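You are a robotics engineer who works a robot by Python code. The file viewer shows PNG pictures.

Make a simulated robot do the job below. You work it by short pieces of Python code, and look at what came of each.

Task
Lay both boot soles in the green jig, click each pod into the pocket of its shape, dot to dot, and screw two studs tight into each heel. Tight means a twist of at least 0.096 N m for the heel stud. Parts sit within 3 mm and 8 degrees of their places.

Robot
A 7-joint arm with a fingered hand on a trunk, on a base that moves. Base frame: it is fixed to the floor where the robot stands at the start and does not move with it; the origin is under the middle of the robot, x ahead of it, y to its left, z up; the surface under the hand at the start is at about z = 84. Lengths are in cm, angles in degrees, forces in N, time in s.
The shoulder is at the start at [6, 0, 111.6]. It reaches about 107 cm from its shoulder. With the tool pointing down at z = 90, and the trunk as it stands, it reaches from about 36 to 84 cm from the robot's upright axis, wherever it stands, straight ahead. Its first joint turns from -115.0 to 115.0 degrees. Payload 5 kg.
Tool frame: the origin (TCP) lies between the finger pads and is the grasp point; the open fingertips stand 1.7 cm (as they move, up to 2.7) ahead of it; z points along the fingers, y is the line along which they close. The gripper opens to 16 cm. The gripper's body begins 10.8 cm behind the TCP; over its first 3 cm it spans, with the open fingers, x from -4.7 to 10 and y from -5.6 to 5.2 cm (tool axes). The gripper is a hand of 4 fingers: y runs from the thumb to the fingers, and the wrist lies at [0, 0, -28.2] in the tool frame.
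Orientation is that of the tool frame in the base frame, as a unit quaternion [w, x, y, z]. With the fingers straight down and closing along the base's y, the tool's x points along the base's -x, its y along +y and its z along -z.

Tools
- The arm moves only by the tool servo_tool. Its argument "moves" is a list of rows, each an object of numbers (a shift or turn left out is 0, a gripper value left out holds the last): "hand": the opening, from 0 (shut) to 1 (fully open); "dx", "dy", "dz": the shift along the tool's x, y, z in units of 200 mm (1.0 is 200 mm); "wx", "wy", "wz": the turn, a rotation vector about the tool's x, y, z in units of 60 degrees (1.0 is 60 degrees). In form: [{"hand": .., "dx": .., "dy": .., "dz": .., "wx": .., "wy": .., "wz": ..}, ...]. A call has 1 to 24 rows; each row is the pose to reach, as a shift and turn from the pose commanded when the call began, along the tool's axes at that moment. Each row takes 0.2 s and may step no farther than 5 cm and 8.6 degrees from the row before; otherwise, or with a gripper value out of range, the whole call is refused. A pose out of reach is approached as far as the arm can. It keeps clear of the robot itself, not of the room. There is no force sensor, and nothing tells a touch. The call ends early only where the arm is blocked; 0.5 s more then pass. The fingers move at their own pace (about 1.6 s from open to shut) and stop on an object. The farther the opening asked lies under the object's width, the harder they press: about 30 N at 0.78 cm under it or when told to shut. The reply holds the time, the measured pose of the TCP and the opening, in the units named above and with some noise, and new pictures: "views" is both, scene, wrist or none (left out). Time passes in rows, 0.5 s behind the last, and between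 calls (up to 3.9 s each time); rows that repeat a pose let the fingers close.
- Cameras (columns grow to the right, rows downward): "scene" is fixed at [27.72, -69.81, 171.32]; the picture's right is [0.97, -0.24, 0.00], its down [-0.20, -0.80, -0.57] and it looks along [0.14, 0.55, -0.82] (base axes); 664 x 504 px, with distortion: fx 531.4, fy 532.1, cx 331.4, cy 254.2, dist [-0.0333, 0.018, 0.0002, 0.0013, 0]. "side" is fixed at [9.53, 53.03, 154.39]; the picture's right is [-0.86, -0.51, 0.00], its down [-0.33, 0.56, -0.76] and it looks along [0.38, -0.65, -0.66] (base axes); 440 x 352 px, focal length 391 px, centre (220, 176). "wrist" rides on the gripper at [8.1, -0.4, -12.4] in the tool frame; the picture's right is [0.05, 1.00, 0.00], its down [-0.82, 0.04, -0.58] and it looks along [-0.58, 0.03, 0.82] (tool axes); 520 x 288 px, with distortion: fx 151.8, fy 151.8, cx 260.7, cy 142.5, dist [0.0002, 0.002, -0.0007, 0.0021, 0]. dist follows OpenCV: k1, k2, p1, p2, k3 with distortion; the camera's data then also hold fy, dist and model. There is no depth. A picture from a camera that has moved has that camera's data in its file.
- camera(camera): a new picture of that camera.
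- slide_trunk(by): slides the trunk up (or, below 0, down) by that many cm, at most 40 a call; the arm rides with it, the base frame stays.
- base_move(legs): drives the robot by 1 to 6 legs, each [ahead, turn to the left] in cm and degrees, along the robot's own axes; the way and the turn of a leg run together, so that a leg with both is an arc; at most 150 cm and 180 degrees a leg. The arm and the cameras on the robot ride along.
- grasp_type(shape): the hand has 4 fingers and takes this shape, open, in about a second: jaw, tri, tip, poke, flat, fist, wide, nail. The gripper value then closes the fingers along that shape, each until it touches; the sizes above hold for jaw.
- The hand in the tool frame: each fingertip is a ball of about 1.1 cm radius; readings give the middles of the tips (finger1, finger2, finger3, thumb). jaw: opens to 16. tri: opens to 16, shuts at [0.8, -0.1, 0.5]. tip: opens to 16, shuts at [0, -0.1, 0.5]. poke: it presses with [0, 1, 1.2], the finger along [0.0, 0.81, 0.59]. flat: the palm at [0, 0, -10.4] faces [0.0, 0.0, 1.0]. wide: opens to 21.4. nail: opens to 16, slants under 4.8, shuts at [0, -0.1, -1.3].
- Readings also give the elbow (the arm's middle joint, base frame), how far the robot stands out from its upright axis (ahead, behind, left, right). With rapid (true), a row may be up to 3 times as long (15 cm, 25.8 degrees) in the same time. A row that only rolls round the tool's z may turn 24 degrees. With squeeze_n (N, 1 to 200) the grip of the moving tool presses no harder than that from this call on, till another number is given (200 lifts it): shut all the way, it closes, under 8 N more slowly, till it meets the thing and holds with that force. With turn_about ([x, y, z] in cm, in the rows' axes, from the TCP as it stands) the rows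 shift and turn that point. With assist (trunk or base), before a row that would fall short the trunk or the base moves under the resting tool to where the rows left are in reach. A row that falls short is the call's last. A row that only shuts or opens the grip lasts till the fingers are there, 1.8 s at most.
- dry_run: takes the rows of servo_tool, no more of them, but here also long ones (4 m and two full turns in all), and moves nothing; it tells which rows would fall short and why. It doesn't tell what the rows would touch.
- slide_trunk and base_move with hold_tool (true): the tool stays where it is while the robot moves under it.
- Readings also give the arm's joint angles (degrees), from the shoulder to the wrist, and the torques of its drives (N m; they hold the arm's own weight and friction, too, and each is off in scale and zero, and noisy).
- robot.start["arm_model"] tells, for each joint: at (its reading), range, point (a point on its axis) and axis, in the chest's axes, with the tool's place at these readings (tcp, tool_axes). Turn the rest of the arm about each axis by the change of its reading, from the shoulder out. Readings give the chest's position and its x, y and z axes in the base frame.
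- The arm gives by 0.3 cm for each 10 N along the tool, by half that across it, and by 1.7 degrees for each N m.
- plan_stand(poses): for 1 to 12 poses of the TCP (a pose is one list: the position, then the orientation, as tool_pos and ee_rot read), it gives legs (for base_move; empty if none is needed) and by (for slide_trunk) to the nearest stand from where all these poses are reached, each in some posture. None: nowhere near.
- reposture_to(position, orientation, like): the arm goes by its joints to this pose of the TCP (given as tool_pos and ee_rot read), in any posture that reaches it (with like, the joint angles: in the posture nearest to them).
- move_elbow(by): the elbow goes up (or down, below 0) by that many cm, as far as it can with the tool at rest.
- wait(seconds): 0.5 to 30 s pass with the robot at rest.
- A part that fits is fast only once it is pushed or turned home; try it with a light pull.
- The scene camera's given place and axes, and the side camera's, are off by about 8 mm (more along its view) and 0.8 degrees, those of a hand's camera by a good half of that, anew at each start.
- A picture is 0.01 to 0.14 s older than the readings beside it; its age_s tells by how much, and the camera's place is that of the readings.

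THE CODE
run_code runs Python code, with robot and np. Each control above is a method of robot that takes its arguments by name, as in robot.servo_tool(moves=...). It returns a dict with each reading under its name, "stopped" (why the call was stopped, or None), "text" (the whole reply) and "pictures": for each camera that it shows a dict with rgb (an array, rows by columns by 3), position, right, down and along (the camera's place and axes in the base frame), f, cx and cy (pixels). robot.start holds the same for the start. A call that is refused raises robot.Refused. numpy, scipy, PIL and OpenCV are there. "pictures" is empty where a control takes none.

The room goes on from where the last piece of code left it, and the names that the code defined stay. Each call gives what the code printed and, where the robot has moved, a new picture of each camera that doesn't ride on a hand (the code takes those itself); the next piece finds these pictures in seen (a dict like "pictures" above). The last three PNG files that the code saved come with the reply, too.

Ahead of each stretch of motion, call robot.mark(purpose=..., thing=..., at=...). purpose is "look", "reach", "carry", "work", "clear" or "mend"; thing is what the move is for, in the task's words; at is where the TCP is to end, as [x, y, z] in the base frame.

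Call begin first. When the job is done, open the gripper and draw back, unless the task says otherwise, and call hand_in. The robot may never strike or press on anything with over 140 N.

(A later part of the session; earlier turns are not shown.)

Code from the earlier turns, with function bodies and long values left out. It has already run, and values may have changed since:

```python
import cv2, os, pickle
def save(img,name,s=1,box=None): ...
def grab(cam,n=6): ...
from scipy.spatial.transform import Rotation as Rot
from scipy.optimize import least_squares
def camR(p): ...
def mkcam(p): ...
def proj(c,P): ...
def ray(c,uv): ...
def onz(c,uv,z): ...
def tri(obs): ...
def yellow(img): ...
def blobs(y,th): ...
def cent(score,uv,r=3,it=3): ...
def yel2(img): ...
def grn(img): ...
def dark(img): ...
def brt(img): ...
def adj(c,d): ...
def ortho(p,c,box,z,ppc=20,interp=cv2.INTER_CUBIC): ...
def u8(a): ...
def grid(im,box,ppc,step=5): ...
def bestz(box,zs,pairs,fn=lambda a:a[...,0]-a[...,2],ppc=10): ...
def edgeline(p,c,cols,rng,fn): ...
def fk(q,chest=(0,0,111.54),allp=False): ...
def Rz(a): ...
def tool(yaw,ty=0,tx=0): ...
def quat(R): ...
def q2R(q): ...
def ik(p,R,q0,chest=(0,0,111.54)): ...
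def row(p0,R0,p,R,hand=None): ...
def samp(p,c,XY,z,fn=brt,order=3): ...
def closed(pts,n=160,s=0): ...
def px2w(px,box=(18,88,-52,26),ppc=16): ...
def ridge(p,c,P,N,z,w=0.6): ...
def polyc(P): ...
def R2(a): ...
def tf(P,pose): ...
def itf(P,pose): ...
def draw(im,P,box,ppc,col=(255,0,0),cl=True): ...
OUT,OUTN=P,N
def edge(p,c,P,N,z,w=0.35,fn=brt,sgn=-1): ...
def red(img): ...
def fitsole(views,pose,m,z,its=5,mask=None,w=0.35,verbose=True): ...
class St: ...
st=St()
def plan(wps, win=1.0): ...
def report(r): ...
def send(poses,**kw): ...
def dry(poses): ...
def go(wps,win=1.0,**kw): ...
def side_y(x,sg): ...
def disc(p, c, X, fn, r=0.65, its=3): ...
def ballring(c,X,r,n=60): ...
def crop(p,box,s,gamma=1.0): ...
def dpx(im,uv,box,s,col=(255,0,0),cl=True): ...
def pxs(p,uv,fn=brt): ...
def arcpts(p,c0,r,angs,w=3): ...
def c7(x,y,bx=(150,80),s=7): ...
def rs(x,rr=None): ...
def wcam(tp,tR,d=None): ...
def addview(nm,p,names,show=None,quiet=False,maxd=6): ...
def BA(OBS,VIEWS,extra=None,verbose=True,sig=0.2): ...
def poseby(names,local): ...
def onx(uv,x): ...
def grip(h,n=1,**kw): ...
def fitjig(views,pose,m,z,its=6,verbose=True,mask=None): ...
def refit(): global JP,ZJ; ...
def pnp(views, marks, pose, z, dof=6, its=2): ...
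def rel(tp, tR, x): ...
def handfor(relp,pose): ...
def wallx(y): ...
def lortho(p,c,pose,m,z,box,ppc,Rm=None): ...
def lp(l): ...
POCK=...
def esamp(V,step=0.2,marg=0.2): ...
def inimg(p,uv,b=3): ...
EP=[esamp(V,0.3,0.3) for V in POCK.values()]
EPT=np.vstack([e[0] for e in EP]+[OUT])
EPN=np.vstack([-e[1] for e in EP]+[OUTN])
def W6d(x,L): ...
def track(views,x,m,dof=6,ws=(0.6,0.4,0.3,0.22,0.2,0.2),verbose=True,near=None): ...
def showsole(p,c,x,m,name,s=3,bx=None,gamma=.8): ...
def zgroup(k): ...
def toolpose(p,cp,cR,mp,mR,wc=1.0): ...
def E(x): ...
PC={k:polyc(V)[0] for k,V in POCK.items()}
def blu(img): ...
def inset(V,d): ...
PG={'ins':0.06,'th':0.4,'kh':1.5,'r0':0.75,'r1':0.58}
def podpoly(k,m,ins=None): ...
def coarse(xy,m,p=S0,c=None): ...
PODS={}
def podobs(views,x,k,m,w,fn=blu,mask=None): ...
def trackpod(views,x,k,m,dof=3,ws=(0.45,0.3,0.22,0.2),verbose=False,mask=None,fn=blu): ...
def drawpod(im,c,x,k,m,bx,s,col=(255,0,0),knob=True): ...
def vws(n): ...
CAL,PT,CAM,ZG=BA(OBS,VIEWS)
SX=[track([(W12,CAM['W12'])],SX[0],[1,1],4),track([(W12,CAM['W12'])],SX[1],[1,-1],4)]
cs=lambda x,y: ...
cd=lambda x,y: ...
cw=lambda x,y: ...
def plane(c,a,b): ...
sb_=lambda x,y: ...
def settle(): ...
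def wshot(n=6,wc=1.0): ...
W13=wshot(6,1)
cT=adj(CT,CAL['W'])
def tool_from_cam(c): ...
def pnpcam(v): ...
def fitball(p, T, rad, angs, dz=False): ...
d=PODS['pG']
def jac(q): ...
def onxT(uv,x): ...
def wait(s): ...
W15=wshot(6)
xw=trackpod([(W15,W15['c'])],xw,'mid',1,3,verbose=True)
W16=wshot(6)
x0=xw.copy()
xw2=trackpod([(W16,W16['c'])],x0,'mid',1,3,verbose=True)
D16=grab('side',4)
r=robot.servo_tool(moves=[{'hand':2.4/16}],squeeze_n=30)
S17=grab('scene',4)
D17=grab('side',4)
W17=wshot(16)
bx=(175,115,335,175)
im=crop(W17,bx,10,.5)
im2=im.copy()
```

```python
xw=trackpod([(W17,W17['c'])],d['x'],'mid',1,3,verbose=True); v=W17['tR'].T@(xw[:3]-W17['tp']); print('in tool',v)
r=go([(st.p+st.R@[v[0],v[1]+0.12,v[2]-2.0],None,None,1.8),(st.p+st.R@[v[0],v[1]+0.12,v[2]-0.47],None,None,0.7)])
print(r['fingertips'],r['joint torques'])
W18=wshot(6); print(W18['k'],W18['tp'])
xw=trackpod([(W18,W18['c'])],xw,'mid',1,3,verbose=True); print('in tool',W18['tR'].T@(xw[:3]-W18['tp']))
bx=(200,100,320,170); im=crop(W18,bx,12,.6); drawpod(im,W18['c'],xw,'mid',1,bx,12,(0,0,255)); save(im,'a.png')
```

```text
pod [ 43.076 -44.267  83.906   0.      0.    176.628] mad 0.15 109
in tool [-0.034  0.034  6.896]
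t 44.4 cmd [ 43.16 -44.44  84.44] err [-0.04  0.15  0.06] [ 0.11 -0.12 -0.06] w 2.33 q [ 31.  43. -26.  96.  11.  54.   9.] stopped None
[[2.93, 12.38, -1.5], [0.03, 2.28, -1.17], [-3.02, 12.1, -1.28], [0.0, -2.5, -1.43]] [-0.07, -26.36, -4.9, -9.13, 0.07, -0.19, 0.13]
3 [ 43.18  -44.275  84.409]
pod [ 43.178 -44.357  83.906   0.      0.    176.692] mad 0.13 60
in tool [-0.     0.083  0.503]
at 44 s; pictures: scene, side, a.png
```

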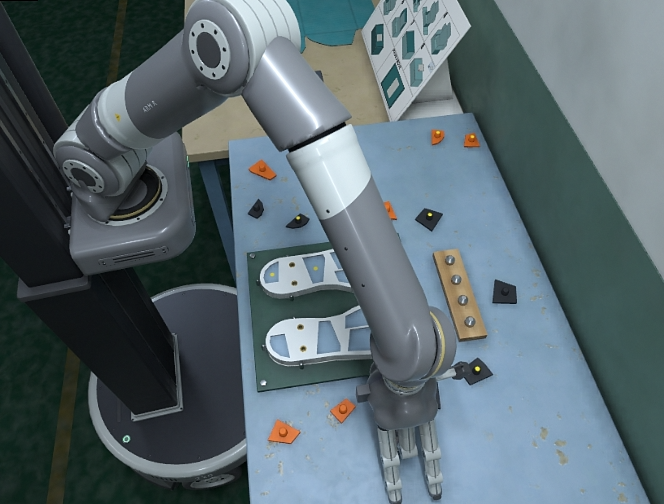

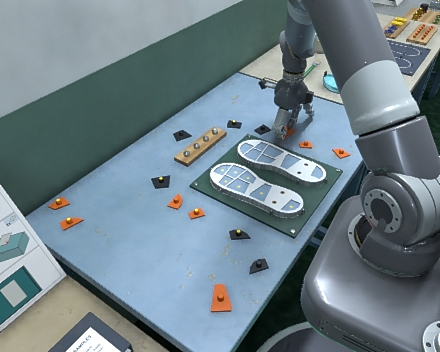

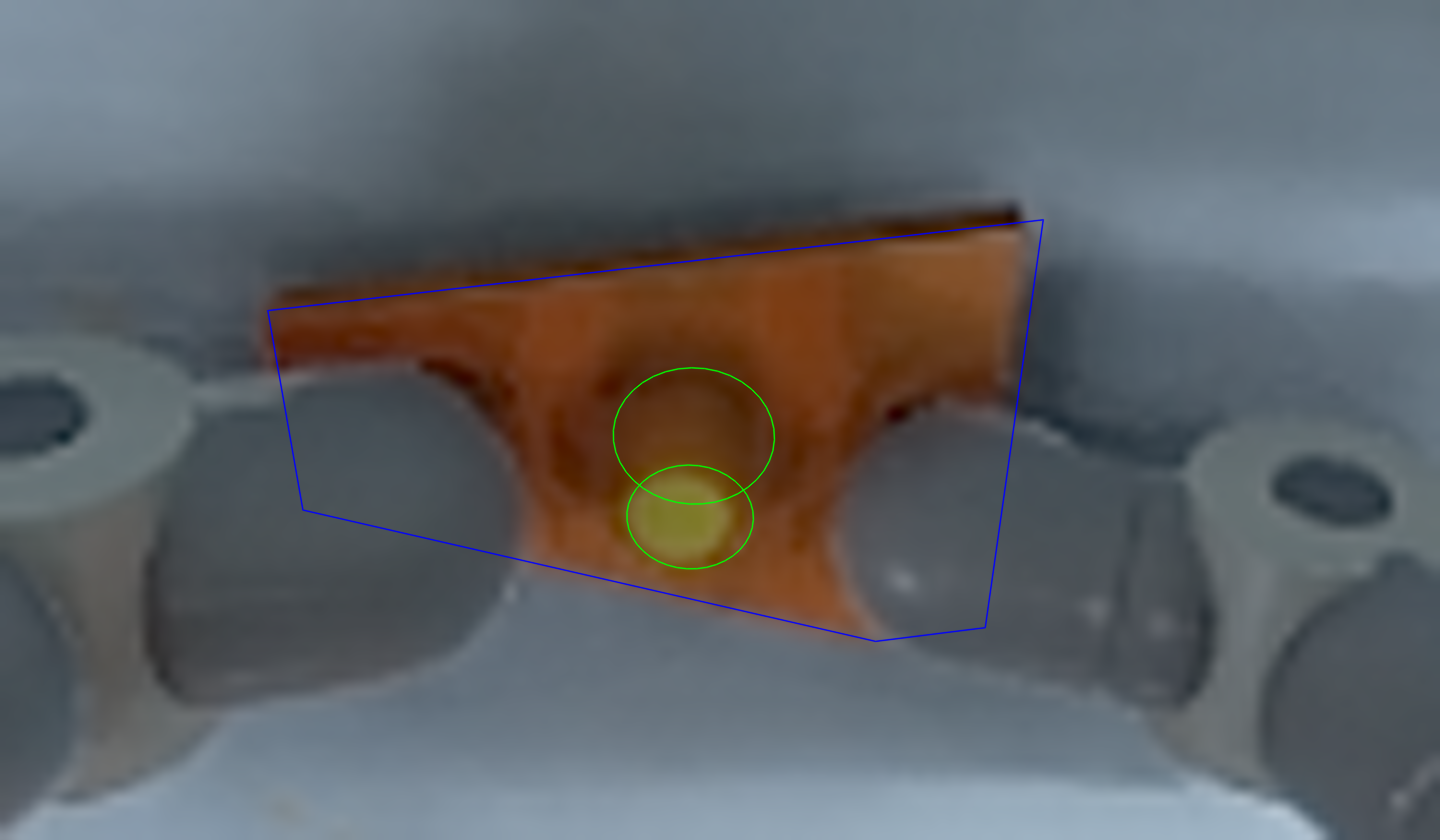

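```python
r=send([(st.p+[0,0,-0.2],st.R,st.h)]); print(r['fingertips'],r['joint torques'])
r=grip(0,1,squeeze_n=5); print(r['joint torques'])
r=wait(1.0)
W19=wshot(6); print(W19['k'],W19['tp'])
xw=trackpod([(W19,W19['c'])],xw,'mid',1,3,verbose=True); print('in tool',W19['tR'].T@(xw[:3]-W19['tp']))
bx=(200,100,320,170); im=crop(W19,bx,12,.5); save(im,'a.png')
```

```text
t 44.9 cmd [ 43.16 -44.44  84.24] err [ 0.01 -0.    0.15] [ 0.11 -0.12 -0.18] w 2.38 q [ 31.  44. -26.  96.  11.  54.   9.] stopped None
[[2.93, 12.38, -1.5], [-0.03, 2.19, -1.27], [-3.02, 12.1, -1.28], [0.0, -2.5, -1.43]] [0.73, -24.13, -4.45, -8.94, -0.06, -0.14, 0.08]
t 45.6 cmd [ 43.16 -44.44  84.24] err [ 0.03 -0.01  0.12] [ 0.11 -0.23 -0.18] w 1.28 q [ 31.  44. -26.  96.  11.  54.   9.] stopped None
tips [[2.93, 12.38, -1.5], [-0.02, 1.48, -1.18], [-3.03, 12.15, -1.18], [0.02, -1.93, -1.36]]
[0.08, -24.26, -4.56, -8.73, -0.07, -0.12, 0.09]
t 46.6 cmd [ 43.16 -44.44  84.24] err [-0.03 -0.07  0.05] [-0.23 -0.11  0.05] w 0.94 q [ 31.  43. -26.  97.  11.  53.  10.] stopped None
tips [0.0, 1.43, -1.18] [-0.01, -1.84, -1.5] tq [-0.73, -24.22, -4.06, -7.59, 0.2, 0.48, 0.13]
1 [ 43.261 -44.284  84.308]
pod [ 43.221 -44.178  83.906   0.      0.    176.423] mad 0.17 60
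in tool [-0.045 -0.107  0.402]
at 47 s; pictures: scene, side, a.png
```

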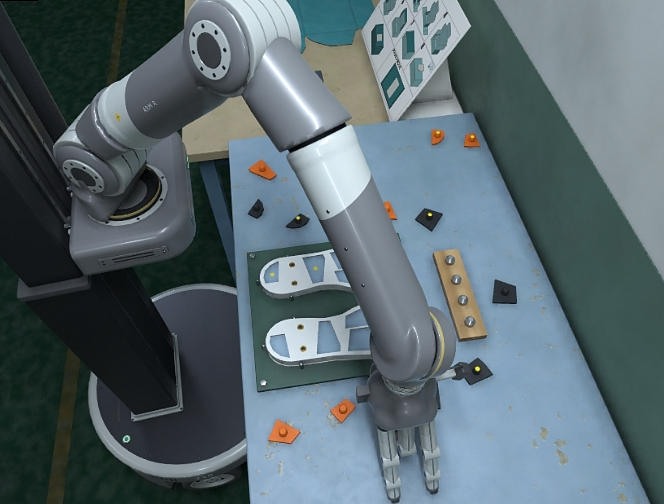

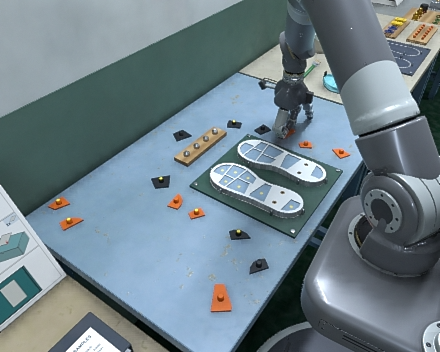

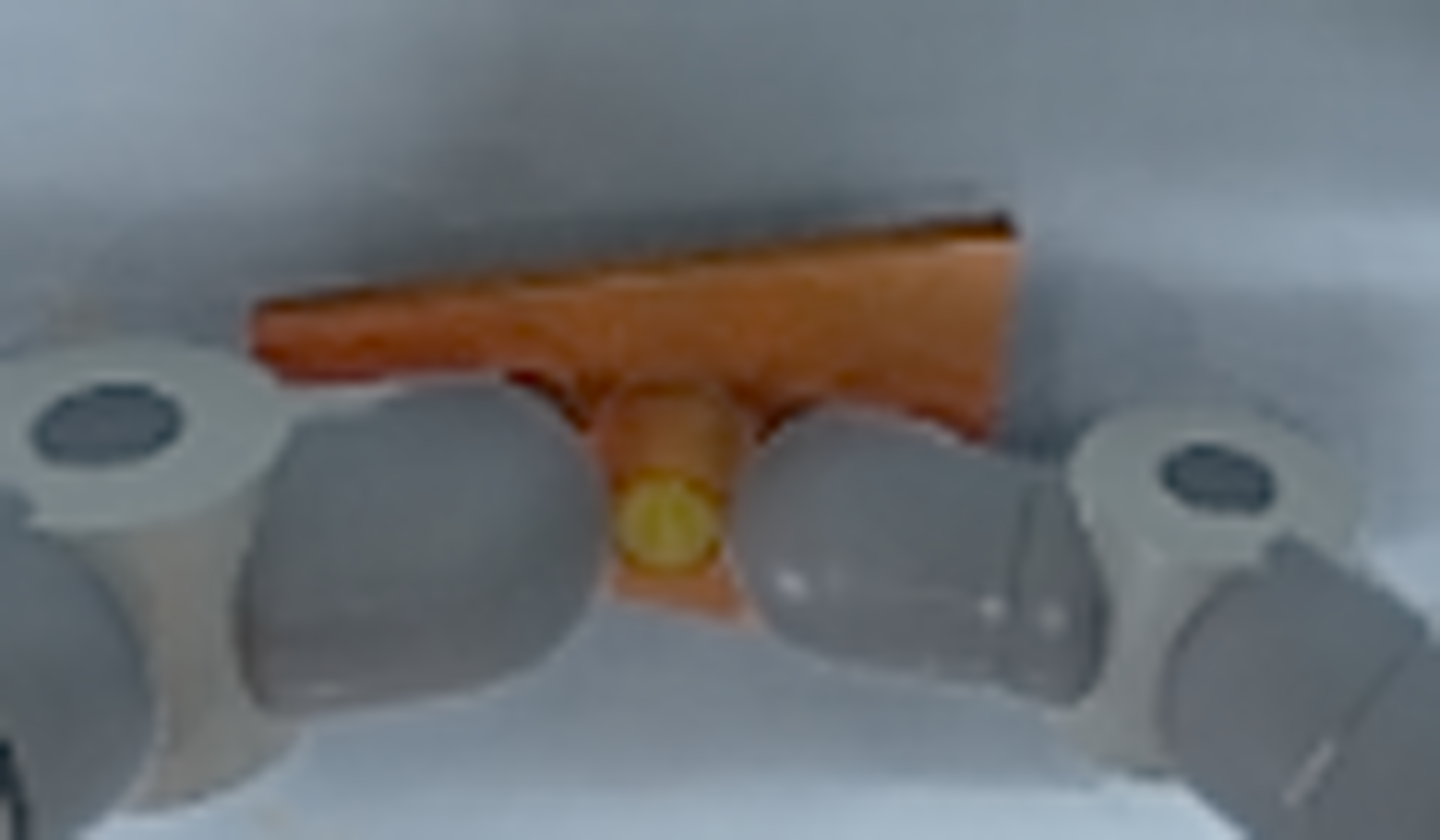

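```python
robot.mark(purpose='carry',thing='dotted orange midfoot pod',at=[36.8,-13.8,86.5])
r=go([(st.p+[0,0,1.6],None,None,0.6)])
print(r['fingertips'],r['joint torques'])
W20=wshot(6); print(W20['k'],W20['tp'])
bx=(200,100,320,170); save(crop(W20,bx,12,.5),'a.png')
```

```text
t 47.9 cmd [ 43.16 -44.44  85.84] err [-0.02 -0.05 -0.  ] [-0.   -0.11 -0.18] w 0.93 q [ 30.  42. -27.  96.  10.  55.   9.] stopped None
[[3.03, 10.01, 0.22], [0.0, 1.43, -1.18], [-3.0, 10.58, 0.09], [0.12, -1.77, -1.39]] [-0.36, -26.04, -5.09, -9.75, -0.11, 0.0, 0.11]
1 [ 43.145 -44.348  85.83 ]
at 48 s; pictures: scene, side, a.png
```

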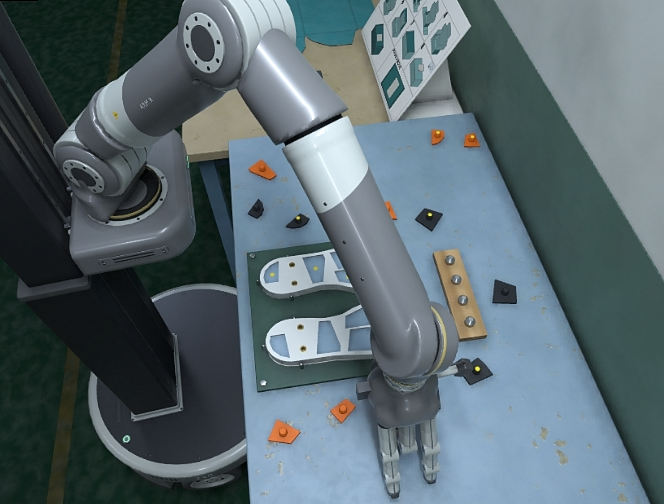

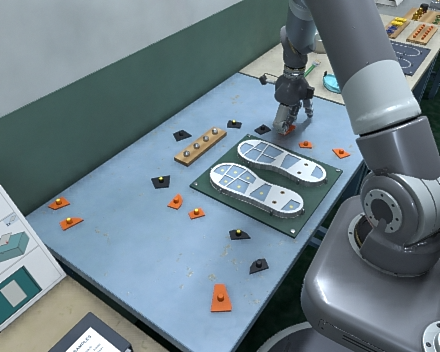

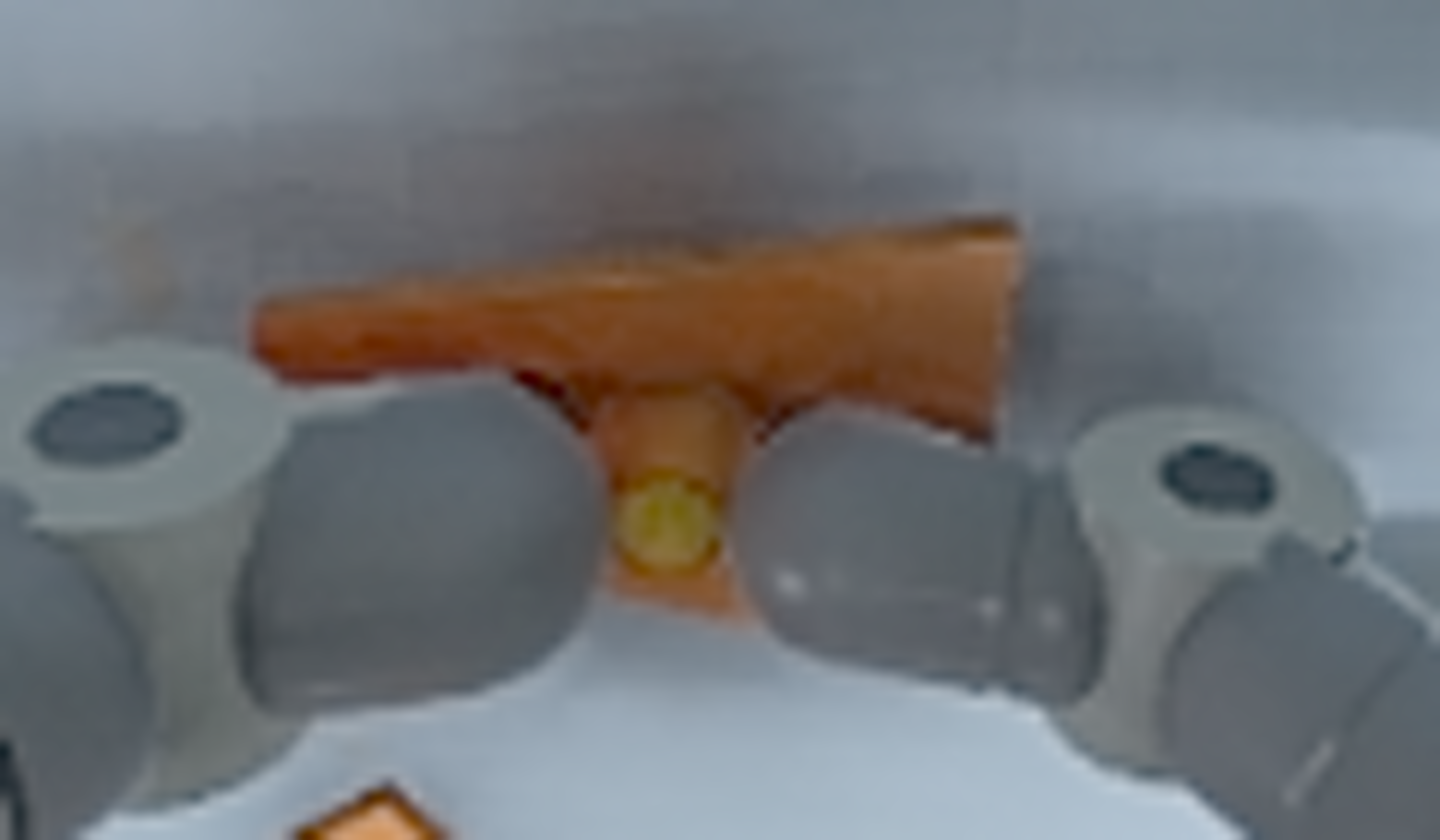

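```python
save(np.vstack([crop(W19,(200,60,520,220),4,.6),crop(W20,(200,60,520,220),4,.6)]),'a.png')
for i in range(-8,0): print(st.log[i][2]['time'],st.log[i][2]['fingertips'])
W20b=wshot(4); print(np.abs(W20b['img']-W20['img']).mean())
```

```text
38.9 [[3.0, 12.22, -1.21], [0.02, 2.21, 0.7], [-3.02, 12.31, -1.26], [-0.03, -2.4, 0.39]]
39.8 [[3.07, 11.91, -0.99], [0.02, 8.91, 0.64], [-3.02, 12.31, -1.26], [-0.06, -9.09, 0.51]]
42.7 [[2.99, 12.02, -1.05], [0.01, 1.81, -1.32], [-3.02, 12.1, -1.28], [-0.08, -2.45, -1.49]]
44.4 [[2.93, 12.38, -1.5], [0.03, 2.28, -1.17], [-3.02, 12.1, -1.28], [0.0, -2.5, -1.43]]
44.9 [[2.93, 12.38, -1.5], [-0.03, 2.19, -1.27], [-3.02, 12.1, -1.28], [0.0, -2.5, -1.43]]
45.6 [[2.93, 12.38, -1.5], [-0.02, 1.48, -1.18], [-3.03, 12.15, -1.18], [0.02, -1.93, -1.36]]
46.6 [[2.96, 11.18, -0.53], [0.0, 1.43, -1.18], [-2.96, 11.41, -0.56], [-0.01, -1.84, -1.5]]
47.9 [[3.03, 10.01, 0.22], [0.0, 1.43, -1.18], [-3.0, 10.58, 0.09], [0.12, -1.77, -1.39]]
2.1300132
at 48 s; pictures: a.png
```

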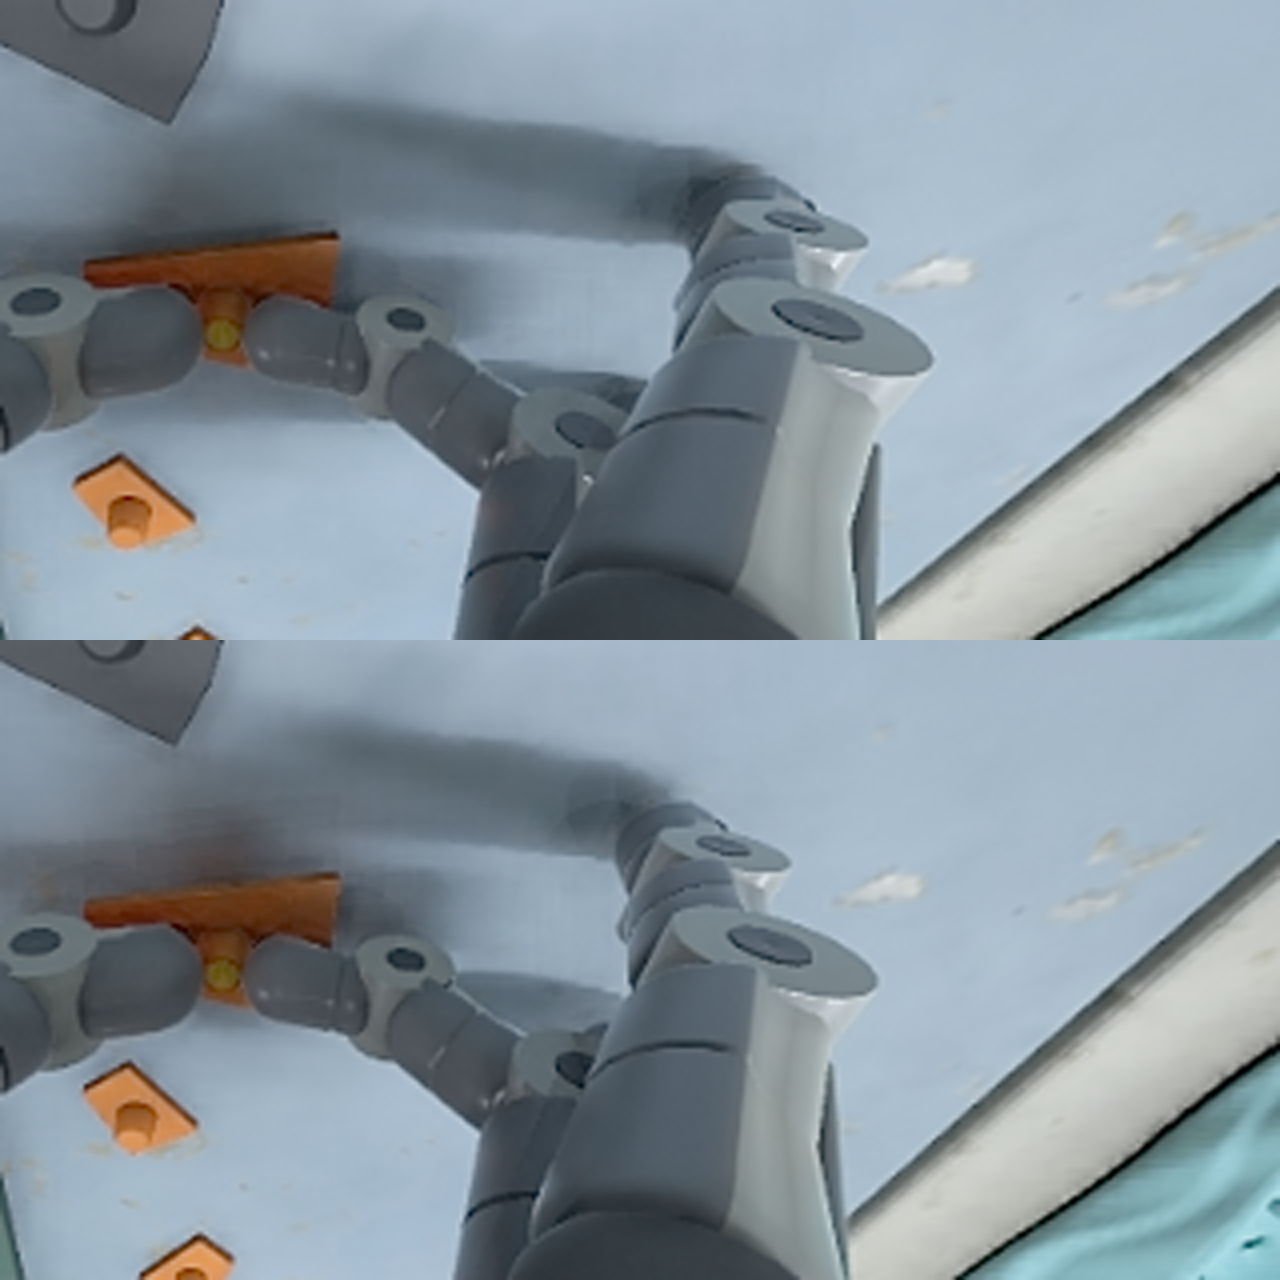

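```python
def yawof(R): return np.degrees(np.arctan2(R[1,1],R[0,1]))-90
def pocket(n):
    d=PODS[n]; s=SX[0 if d['m']==1 else 1]; return np.r_[W6d(s,np.r_[PC[d['k']]*[1,d['m']],-0.37]),0,0,s[5]]
def turnpath(p1,y0,y1,v=4.5,ty=0,h=None):
    # waypoints that turn by y1-y0 (may be over 180) while going straight to p1
    return None
def seg(p0,p1,y0,y1,ty0=0,ty1=0,h=None,v=4.5):
    n=max(1,int(np.ceil(abs(y1-y0)/100))); return [(np.asarray(p0)+(np.asarray(p1)-p0)*(i/n),tool(y0+(y1-y0)*i/n,ty0+(ty1-ty0)*i/n),h,v) for i in range(1,n+1)]
pk=pocket('pG'); st.yaw=-182.0; y1=st.yaw+(pk[5]-xw[5])%360; print(pk,y1)
hv=np.r_[pk[:2]-(R2(y1)@[0,-0.13]),89.5]
p0=np.r_[st.p[:2],91.5]
r=go([(p0,None,None,3)]+seg(p0,np.r_[hv[:2],91.5],st.yaw,y1)+[(hv,None,None,2)]); st.yaw=y1
print(r['fingertips'],r['joint torques'])
W21=wshot(8); print(W21['k'],W21['tp']); save(W21['rgb'],'a.png',3)
```

```text
[ 36.787 -13.815  85.994   0.      0.     -4.627] -3.050056759416833
t 53.2 cmd [ 36.93 -14.34  91.5 ] err [-0.07 -0.06  0.11] [0.01 0.23 0.12] w 0.93 q [  33.    6.    8.  138.  -12.   41. -117.] stopped None
t 54.1 cmd [ 36.79 -13.69  89.5 ] err [-0.04  0.16  0.01] [-0.11  0.23 -0.16] w 0.93 q [  32.    9.    9.  140.  -12.   37. -117.] stopped None
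[[3.03, 10.01, 0.22], [0.0, 1.43, -1.18], [-3.0, 10.58, 0.09], [0.12, -1.77, -1.39]] [0.57, -13.61, 0.14, -7.77, 0.13, -0.01, 0.07]
1 [ 36.733 -13.486  89.607]
at 54 s; pictures: scene, side, a.png
```

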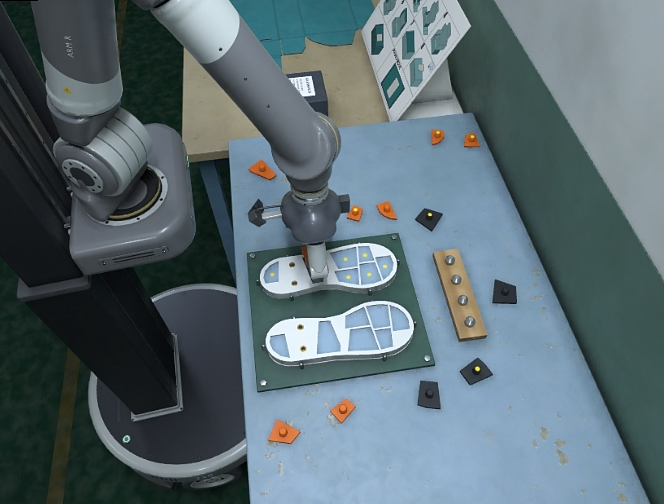

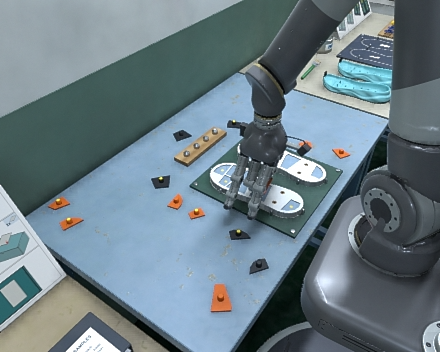

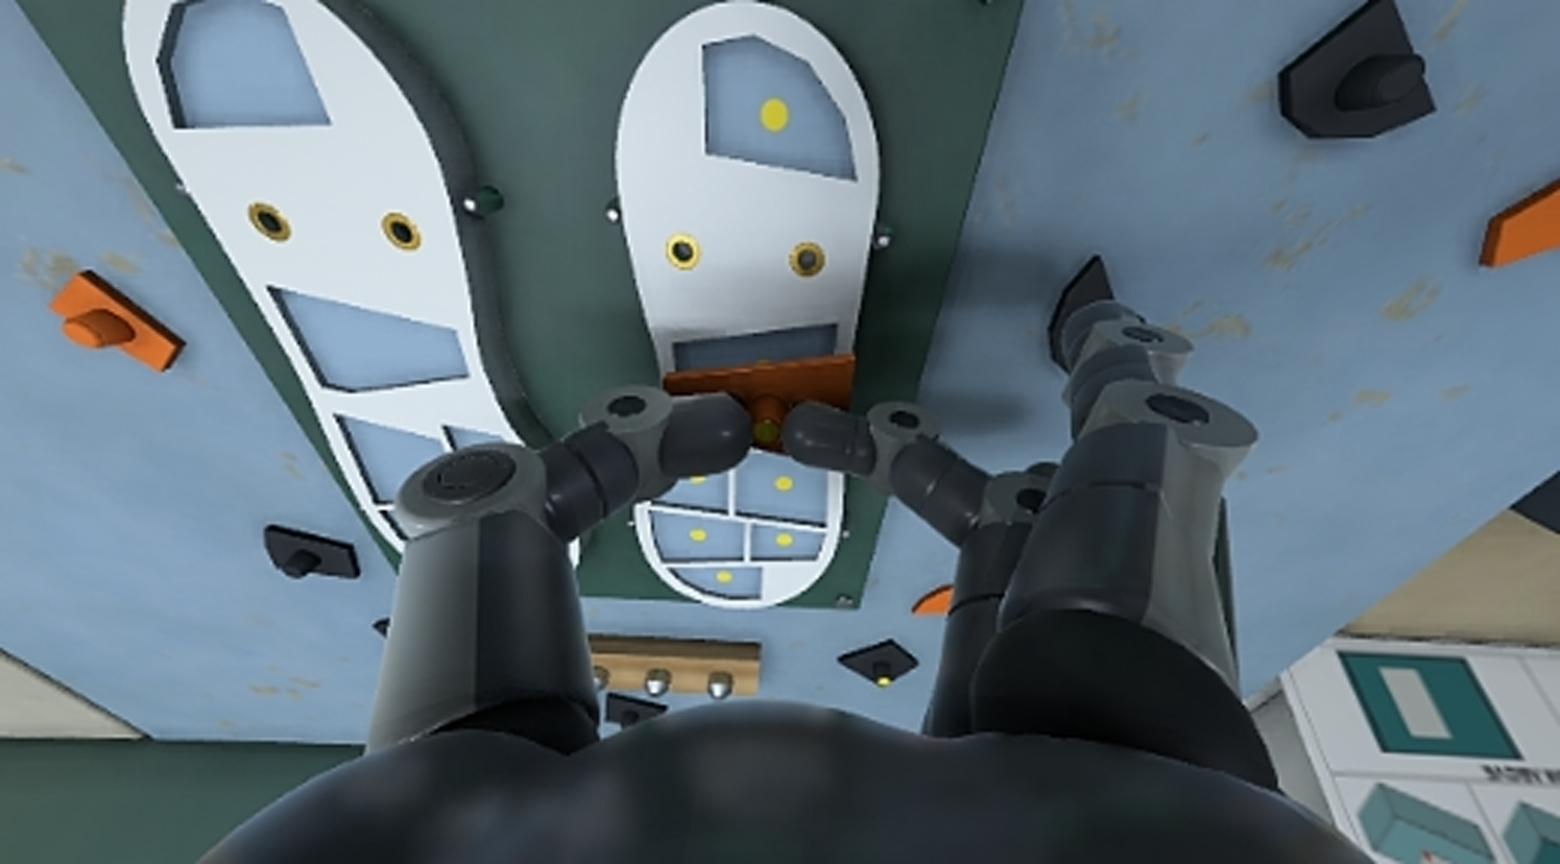

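```python
FILLED=[set(),set()]
EPK=np.array(sum([[k]*len(e[0]) for k,e in zip(POCK,EP)],[])+['out']*len(OUT))
def lum(img): return img@np.array([.299,.587,.114],np.float32)
def handmask(p,uv):
    # False where the hand hides the picture
    M=p.get('hm')
    if M is None: return np.ones(uv.shape[:-1],bool)
    return ~M[np.clip(uv[...,1].round().astype(int),0,M.shape[0]-1),np.clip(uv[...,0].round().astype(int),0,M.shape[1]-1)]
def soleobs(p,c,x,si,w,fn=lum):
    m=[1,1-2*si]; keep=~np.isin(EPK,list(FILLED[si])); L=np.c_[EPT*m,np.zeros(len(EPT))][keep]; Nl=np.c_[EPN*m,np.zeros(len(EPT))][keep]
    t=np.arange(-w,w+.001,0.02); X=W6d(x,(L[:,None]+t[None,:,None]*Nl[:,None]).reshape(-1,3)).reshape(len(L),-1,3); uv=proj(c,X)
    v=pxs(p,uv,fn); g=-np.gradient(v,axis=1); pk=g.max(1); wt=np.clip(g-.6*pk[:,None],0,None)+1e-12; d=(wt*t).sum(1)/wt.sum(1); h=len(t)//2
    ok=inimg(p,uv[:,h])&(v[:,:h].max(1)-v[:,h:].min(1)>18)&(v.max(1)>70)&((X[:,0]-c['C'])@c['R'][2]>2)&handmask(p,uv[:,h])
    U=W6d(x,L+d[:,None]*Nl); u=proj(c,U); tg=proj(c,W6d(x,L+d[:,None]*Nl+0.05*np.cross(Nl,[0,0,1])))-u; n=np.c_[tg[:,1],-tg[:,0]]; n/=np.linalg.norm(n,axis=1)[:,None]
    sg=np.sign(((proj(c,W6d(x,L+(d[:,None]+.05)*Nl))-u)*n).sum(1)); n*=sg[:,None]
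    return L[ok],u[ok],n[ok]
def campose(p,soles=(0,1),ws=(0.45,0.3,0.22,0.2),verbose=True,prior=(.12,.12,.1,.12,.12,.15)):
    c0=adj(p['c0'],CAL['W']); y=np.zeros(7)
    for w in ws:
        c=adj(c0,y[:6]); ob=[(W6d(SX[si],o[0]),o[1],o[2]) for si in soles for o in [soleobs(p,c,SX[si],si,w)] if len(o[0])]
        if not ob: break
        X,u,n=[np.vstack(a) for a in zip(*ob)]
        def f(y):
            e=((proj(adj(c0,y[:6]),X)-u)*n).sum(1)+y[6]; e=np.sign(e)*np.sqrt(np.log1p((e/.25)**2))
            return np.r_[e*0.6,y[:6]/prior,y[6]/.15]
        s=least_squares(f,y); y=s.x
    p['c']=adj(c0,y[:6]); p['tp'],p['tR']=tool_from_cam(p['c'])
    if verbose and ob: print('cam',y,'n',len(X),'mad',np.median(np.abs(((proj(p['c'],X)-u)*n).sum(1)+y[6])).round(2),'tcp',p['tp'],'-cmd',(p['tp']-p['cp']).round(2))
    return p['c']
for w in(W13,W17,W18,W19,W21): campose(w)
# true pod size from straight-above pictures of a black pod
for fn in(lum,blu):
  for w in(W13,W17,W18):
    q=PODS['qe']; x=trackpod([(w,w['c'])],q['x'],'f4',-1,fn=fn); ob=podobs([(w,w['c'])],x,'f4',-1,.2,fn)
    def f(y):
        xx=x.copy(); xx[[0,1,5]]+=y[1:]; return np.concatenate([((proj(c,W6d(xx,L-y[0]*Nl))-u)*nn).sum(1) for c,L,u,nn,Nl,top in ob])
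    s=least_squares(f,np.zeros(4),loss='cauchy',f_scale=.25); print(fn.__name__,'inset',round(PG['ins']+s.x[0],3),x[[0,1,5]]+s.x[1:],q['x'][[0,1,5]])
```

```text
cam [ 0.067 -0.014  0.037  0.021  0.057  0.024 -0.025] n 609 mad 0.14 tcp [ 43.16  -44.268  88.372] -cmd [-0.14  0.06  0.02]
cam [ 0.011  0.014  0.002  0.033  0.002  0.043 -0.061] n 690 mad 0.14 tcp [ 43.094 -44.249  90.803] -cmd [-0.1   0.04 -0.07]
cam [-0.014  0.069  0.032 -0.006  0.092  0.01  -0.013] n 433 mad 0.14 tcp [ 43.104 -44.286  84.423] -cmd [-0.05  0.15 -0.02]
cam [ 0.09   0.127  0.097 -0.017  0.057 -0.009 -0.013] n 431 mad 0.14 tcp [ 43.098 -44.39   84.303] -cmd [-0.06  0.05  0.06]
cam [ 0.027 -0.102  0.009  0.152  0.062  0.128 -0.006] n 679 mad 0.15 tcp [ 36.62  -13.44   89.518] -cmd [-0.17  0.25  0.02]
lum inset 0.047 [ 50.045 -42.093 160.415] [ 50.041 -42.066 160.402]
lum inset 0.044 [ 50.036 -42.087 160.294] [ 50.041 -42.066 160.402]
lum inset 0.05 [ 50.049 -42.068 160.384] [ 50.041 -42.066 160.402]
blu inset 0.047 [ 50.045 -42.093 160.415] [ 50.041 -42.066 160.402]
blu inset 0.044 [ 50.036 -42.087 160.303] [ 50.041 -42.066 160.402]
blu inset 0.05 [ 50.049 -42.068 160.384] [ 50.041 -42.066 160.402]
at 54 s; pictures: none, as the robot has not moved
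```

```python
PG['ins']=0.048
def capsmask(tips,shape=(288,520),grow=0.12):
    M=np.zeros(shape,np.uint8); tips=np.array(tips)
    f,t=tips[1],tips[3]
    segs=[(f,f+[0,2.5,-0.7],1.05),(t,t+[0,-2.5,-0.45],1.27),(f+[0,2.5,-.7],np.array([0,6.8,-5.6]),1.6),(t+[0,-2.5,-.45],np.array([0,-6.6,-5.6]),1.85),
          (np.array([0,6.8,-5.6]),np.array([0,3.5,-10.4]),1.7),(np.array([0,-6.6,-5.6]),np.array([0,-3.5,-10.4]),2.0),
          (f+[.3,-.3,1.0],f+[.3,.5,.9],.45),(t+[.3,.3,1.1],t+[.3,-.5,1.0],.55)]
    for i,x in((0,3),(2,-3)): segs+=[(tips[i],np.array([x,7.4,-6]),1.6),(np.array([x,7.4,-6]),np.array([x,3.8,-10.4]),1.6)]
    for a,b,r in segs:
        pts=np.vstack([ballring(cT,a,r+grow,24),ballring(cT,b,r+grow,24)]); cv2.fillConvexPoly(M,cv2.convexHull(np.clip(pts,-2000,2000).round().astype(np.int32)),1)
    M[230:]=1
    return M>0
def podobs(views,x,k,m,w,fn=blu,mask=None):
    V=podpoly(k,m); P,N,I,T=esamp(V,0.12,0.15); ob=[]
    for p,c in views:
        Rm=E(x); Cl=Rm.T@(c['C']-x[:3]); face=((Cl[:2]-P)*N).sum(1)>0
        L=np.c_[P,np.where(face,0,PG['th'])]; Nl=np.c_[N,np.zeros(len(P))]
        t=np.arange(-w,w+.001,0.02); X=W6d(x,(L[:,None]+t[None,:,None]*Nl[:,None]).reshape(-1,3)).reshape(len(L),-1,3)
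        if ((X[:,0]-c['C'])@c['R'][2]).min()<2: continue
        uv=proj(c,X); v=pxs(p,uv,fn); g=np.gradient(v,axis=1); pk=g.max(1); wt=np.clip(g-.6*pk[:,None],0,None)+1e-12; d=(wt*t).sum(1)/wt.sum(1); h=len(t)//2
        ok=inimg(p,uv[:,h])&(v[:,h:].max(1)-v[:,:h].min(1)>16)&handmask(p,uv[:,h])
        for zz in np.linspace(PG['th'],PG['kh'],5):
            s=(zz-L[:,2])/(Cl[2]-L[:,2]); ok&=np.linalg.norm(P+(Cl[:2]-P)*s[:,None],axis=1)>0.8
        u=proj(c,W6d(x,L+d[:,None]*Nl)); tg=proj(c,W6d(x,L+d[:,None]*Nl+0.05*np.cross(Nl,[0,0,1])))-u; n=np.c_[tg[:,1],-tg[:,0]]; n/=np.linalg.norm(n,axis=1)[:,None]
        if ok.any(): ob.append((c,L[ok],u[ok],n[ok],Nl[ok],~face[ok]))
    return ob
def showpod(p,c,x,k,m,bx=(205,100,315,170),s=12,g=.5,si=None):
    im=crop(p,bx,s,g); V=podpoly(k,m); dpx(im,proj(c,W6d(x,np.c_[V,np.zeros(len(V))])),bx,s,(0,255,255)); drawpod(im,c,x,k,m,bx,s,(0,0,255))
    for o in podobs([(p,c)],x,k,m,.2):
        for u in o[2]: cv2.circle(im,tuple(np.round((u-bx[:2]+.5)*s).astype(int)),2,(255,255,0),-1)
    if si is not None:
        for V in POCK.values(): dpx(im,proj(c,W6d(SX[si],np.c_[V*[1,1-2*si],np.zeros(len(V))])),bx,s,(255,0,0))
    return im
for w in(W19,W20,W21): w['hm']=capsmask(st.r['fingertips'])
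def dotpos(p,c,x):
    X=W6d(x,[0,0,PG['kh']]); uv,a=disc(p,c,X,ygr,0.5,4); return uv
def ygr(img): return img[...,1]-img[...,2]
def T4(p,R): T=np.eye(4); T[:3,:3]=R; T[:3,3]=p; return T
def x2T(x): return T4(x[:3],E(x))
def T2x(T): return np.r_[T[:3,3],Rot.from_matrix(T[:3,:3]).as_euler('xyz',degrees=True)]
x19=trackpod([(W19,W19['c'])],xw,'mid',1,3,verbose=True); H19=np.linalg.inv(T4(W19['tp'],W19['tR']))@x2T(x19); print(T2x(H19),'dot',dotpos(W19,W19['c'],x19)-proj(W19['c'],W6d(x19,[0,0,PG['kh']])))
x0=T2x(T4(W21['tp'],W21['tR'])@H19); x21=trackpod([(W21,W21['c'])],x0,'mid',1,3,verbose=True); print(x0,'dot',dotpos(W21,W21['c'],x21)-proj(W21['c'],W6d(x21,[0,0,PG['kh']])))
print('pocket',pk)
save(np.vstack([showpod(W19,W19['c'],x19,'mid',1),showpod(W21,W21['c'],x21,'mid',1,si=0)]),'a.png')
```

```text
pod [ 43.07  -44.283  83.906   0.      0.    176.43 ] mad 0.13 66
[  -0.032   -0.109    0.396  179.732    0.113 -178.391] dot [ 0.06  -0.207]
pod [ 36.821 -13.491  89.122  -0.226   0.228  -4.896] mad 0.43 61
[ 36.643 -13.549  89.122  -0.226   0.228  -4.941] dot [-0.824 -2.07 ]
pocket [ 36.787 -13.815  85.994   0.      0.     -4.627]
at 54 s; pictures: a.png
```

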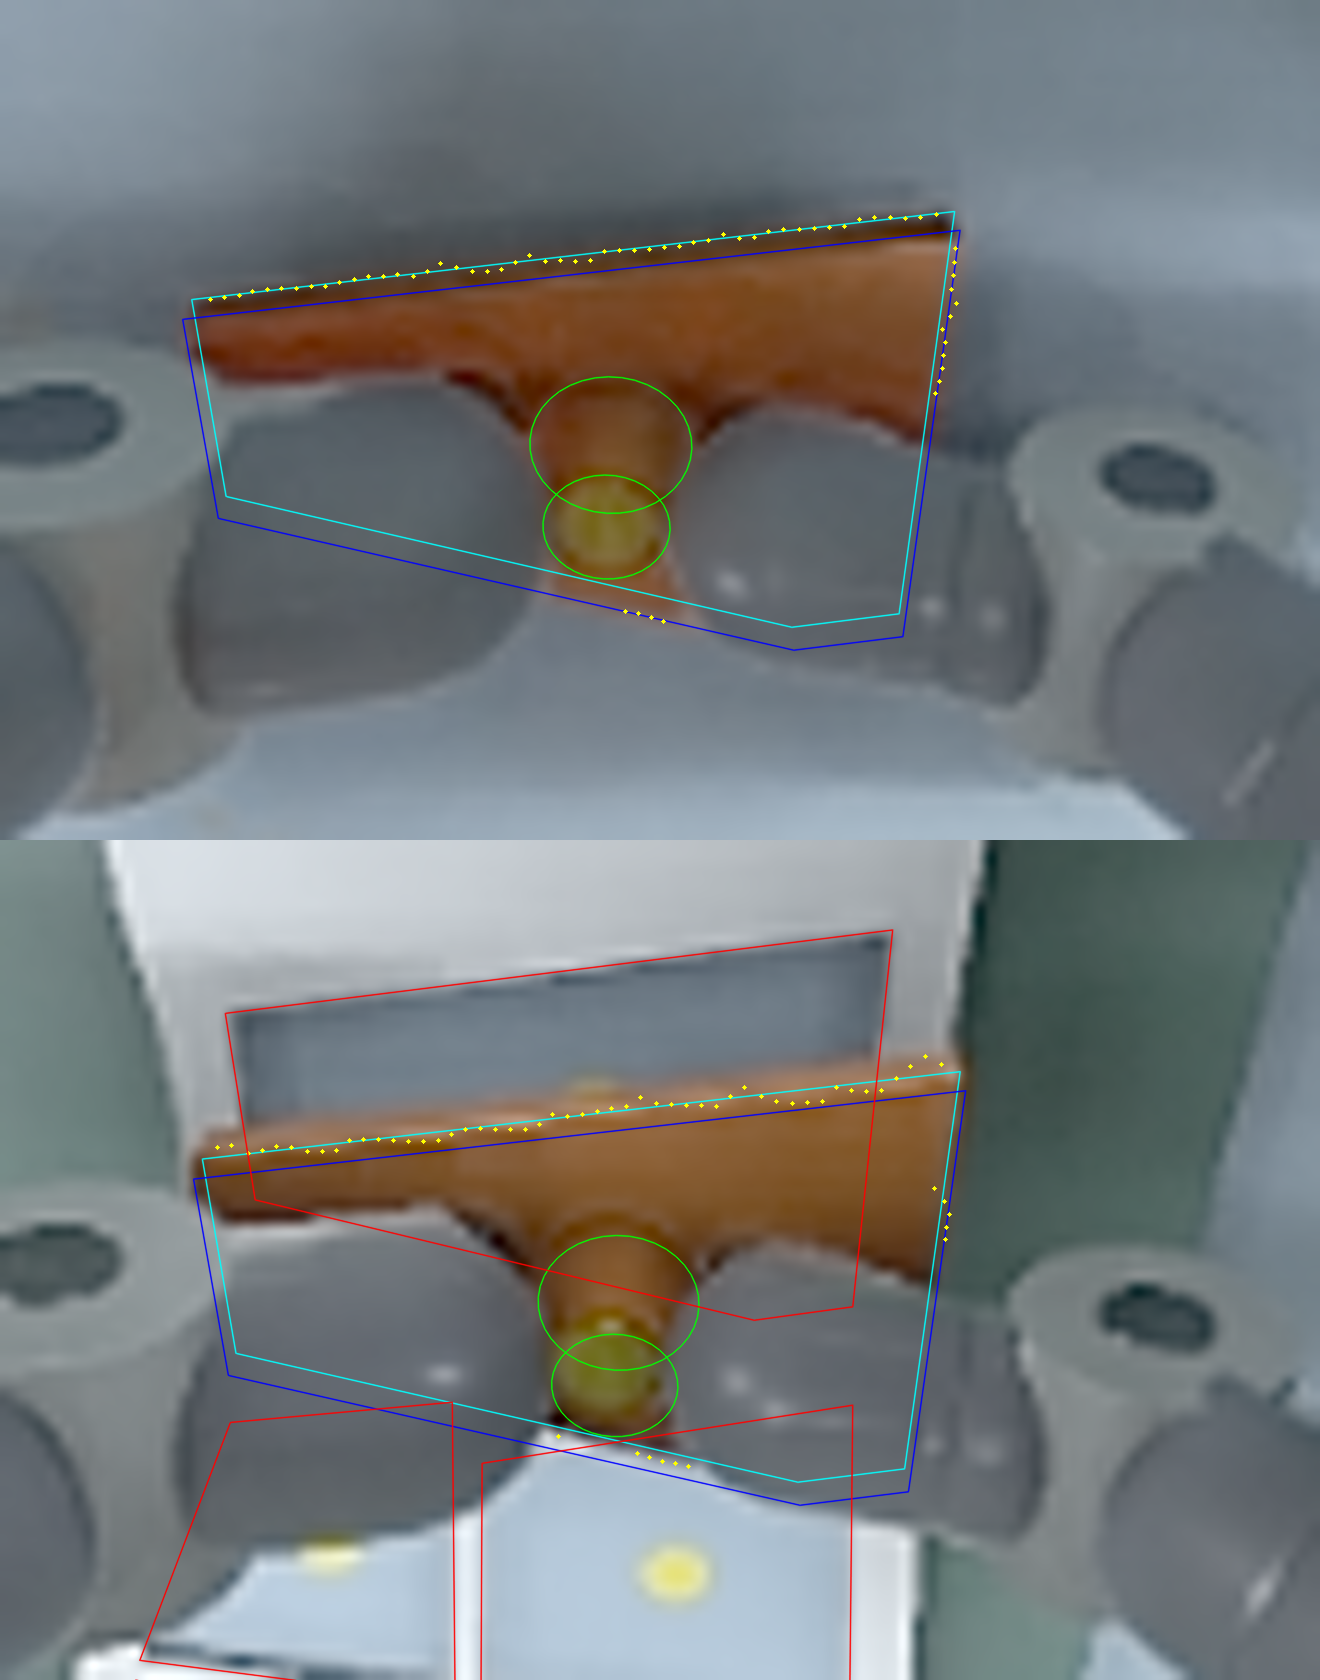

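```python
def bmr(img): return img[...,2]-img[...,0]
ORANGE={'toe','f2','f3','mid'}
def pfn(k): return bmr if k in ORANGE else blu
def heldfit(p,n,H0,sig=(.15,.1,.04,1.0,3.0,3.0),ws=(.35,.25,.2,.2),verbose=True,usedot=True):
    # pod pose in the tool frame; prior H0; deviations taken about the knob's top, along the tool's axes
    d=PODS[n]; k,m=d['k'],d['m']; piv=(H0@[0,0,PG['kh'],1])[:3]; y=np.zeros(7); sig=np.array(sig)
    def H(y):
        R=Rot.from_rotvec(np.radians(y[3:6])).as_matrix(); return T4(piv+y[:3]-R@piv,R)@H0
    for w in ws:
        x=T2x(H(y)); ob=podobs([(p,cT)],x,k,m,w,pfn(k)); c,L,u,nn,Nl,top=ob[0]
        sg=np.sign(((proj(c,W6d(x,L+.05*Nl))-proj(c,W6d(x,L)))*nn).sum(1)); nn=nn*sg[:,None]
        dot=None
        if m==1 and usedot:
            X=W6d(x,[0,0,PG['kh']]); dot,a=disc(p,cT,X,ygr,0.5,4)
        def f(y):
            T=H(y); e=((proj(cT,L@T[:3,:3].T+T[:3,3])-u)*nn).sum(1)+y[6]; r=[np.sign(e)*np.sqrt(np.log1p((e/.25)**2))*0.8,y[:6]/sig,[y[6]/.15]]
            if dot is not None: r.append((proj(cT,(T@[0,0,PG['kh'],1])[:3])-dot)/[.2,.35])
            return np.concatenate(r)
        s=least_squares(f,y); y=s.x
    T=H(y); e=((proj(cT,L@T[:3,:3].T+T[:3,3])-u)*nn).sum(1)+y[6]; sd=np.sqrt(np.diag(np.linalg.inv(s.jac.T@s.jac)))
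    if verbose: print('held dev',y.round(2),'at',T[:3,3].round(3),'mad',np.median(np.abs(e)).round(2),len(e),'sd',sd[:6].round(2))
    return T
def showheld(p,n,H,bx=(205,100,315,170),s=12,g=.5,si=None):
    d=PODS[n]; k,m=d['k'],d['m']; x=T2x(H); im=crop(p,bx,s,g); V=podpoly(k,m); dpx(im,proj(cT,W6d(x,np.c_[V,np.zeros(len(V))])),bx,s,(0,255,255)); drawpod(im,cT,x,k,m,bx,s,(0,0,255))
    for o in podobs([(p,cT)],x,k,m,.2,pfn(k)):
        for u in o[2]: cv2.circle(im,tuple(np.round((u-bx[:2]+.5)*s).astype(int)),2,(255,255,0),-1)
    if si is not None:
        for V in POCK.values(): dpx(im,proj(p['c'],W6d(SX[si],np.c_[V*[1,1-2*si],np.zeros(len(V))])),bx,s,(255,0,0))
    return im
Ha=heldfit(W19,'pG',H19,(.15,.1,.02,.1,.1,3)); Hb=heldfit(W20,'pG',Ha); Hc=heldfit(W21,'pG',Ha); Hd=heldfit(W21,'pG',Ha,usedot=False)
save(np.vstack([showheld(W20,'pG',Hb),showheld(W21,'pG',Hc,si=0)]),'a.png')
```

```text
held dev [-0.06  0.02  0.   -0.01  0.    0.1  -0.17] at [-0.097 -0.085  0.399] mad 0.11 67 sd [0.02 0.01 0.02 0.1  0.1  0.21]
held dev [ 0.03 -0.01  0.   -0.56 -0.02  0.18 -0.02] at [-0.065 -0.079  0.402] mad 0.08 67 sd [0.03 0.01 0.04 0.76 0.97 0.41]
held dev [ 0.08 -0.02  0.   -0.87 -0.04  0.22 -0.02] at [-0.015 -0.085  0.403] mad 0.07 68 sd [0.03 0.01 0.04 0.74 0.96 0.38]
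held dev [ 0.08 -0.01  0.   -0.26  0.22  0.46  0.  ] at [-0.015 -0.089  0.403] mad 0.05 67 sd [0.04 0.03 0.04 0.9  1.34 0.47]
at 54 s; pictures: a.png
```

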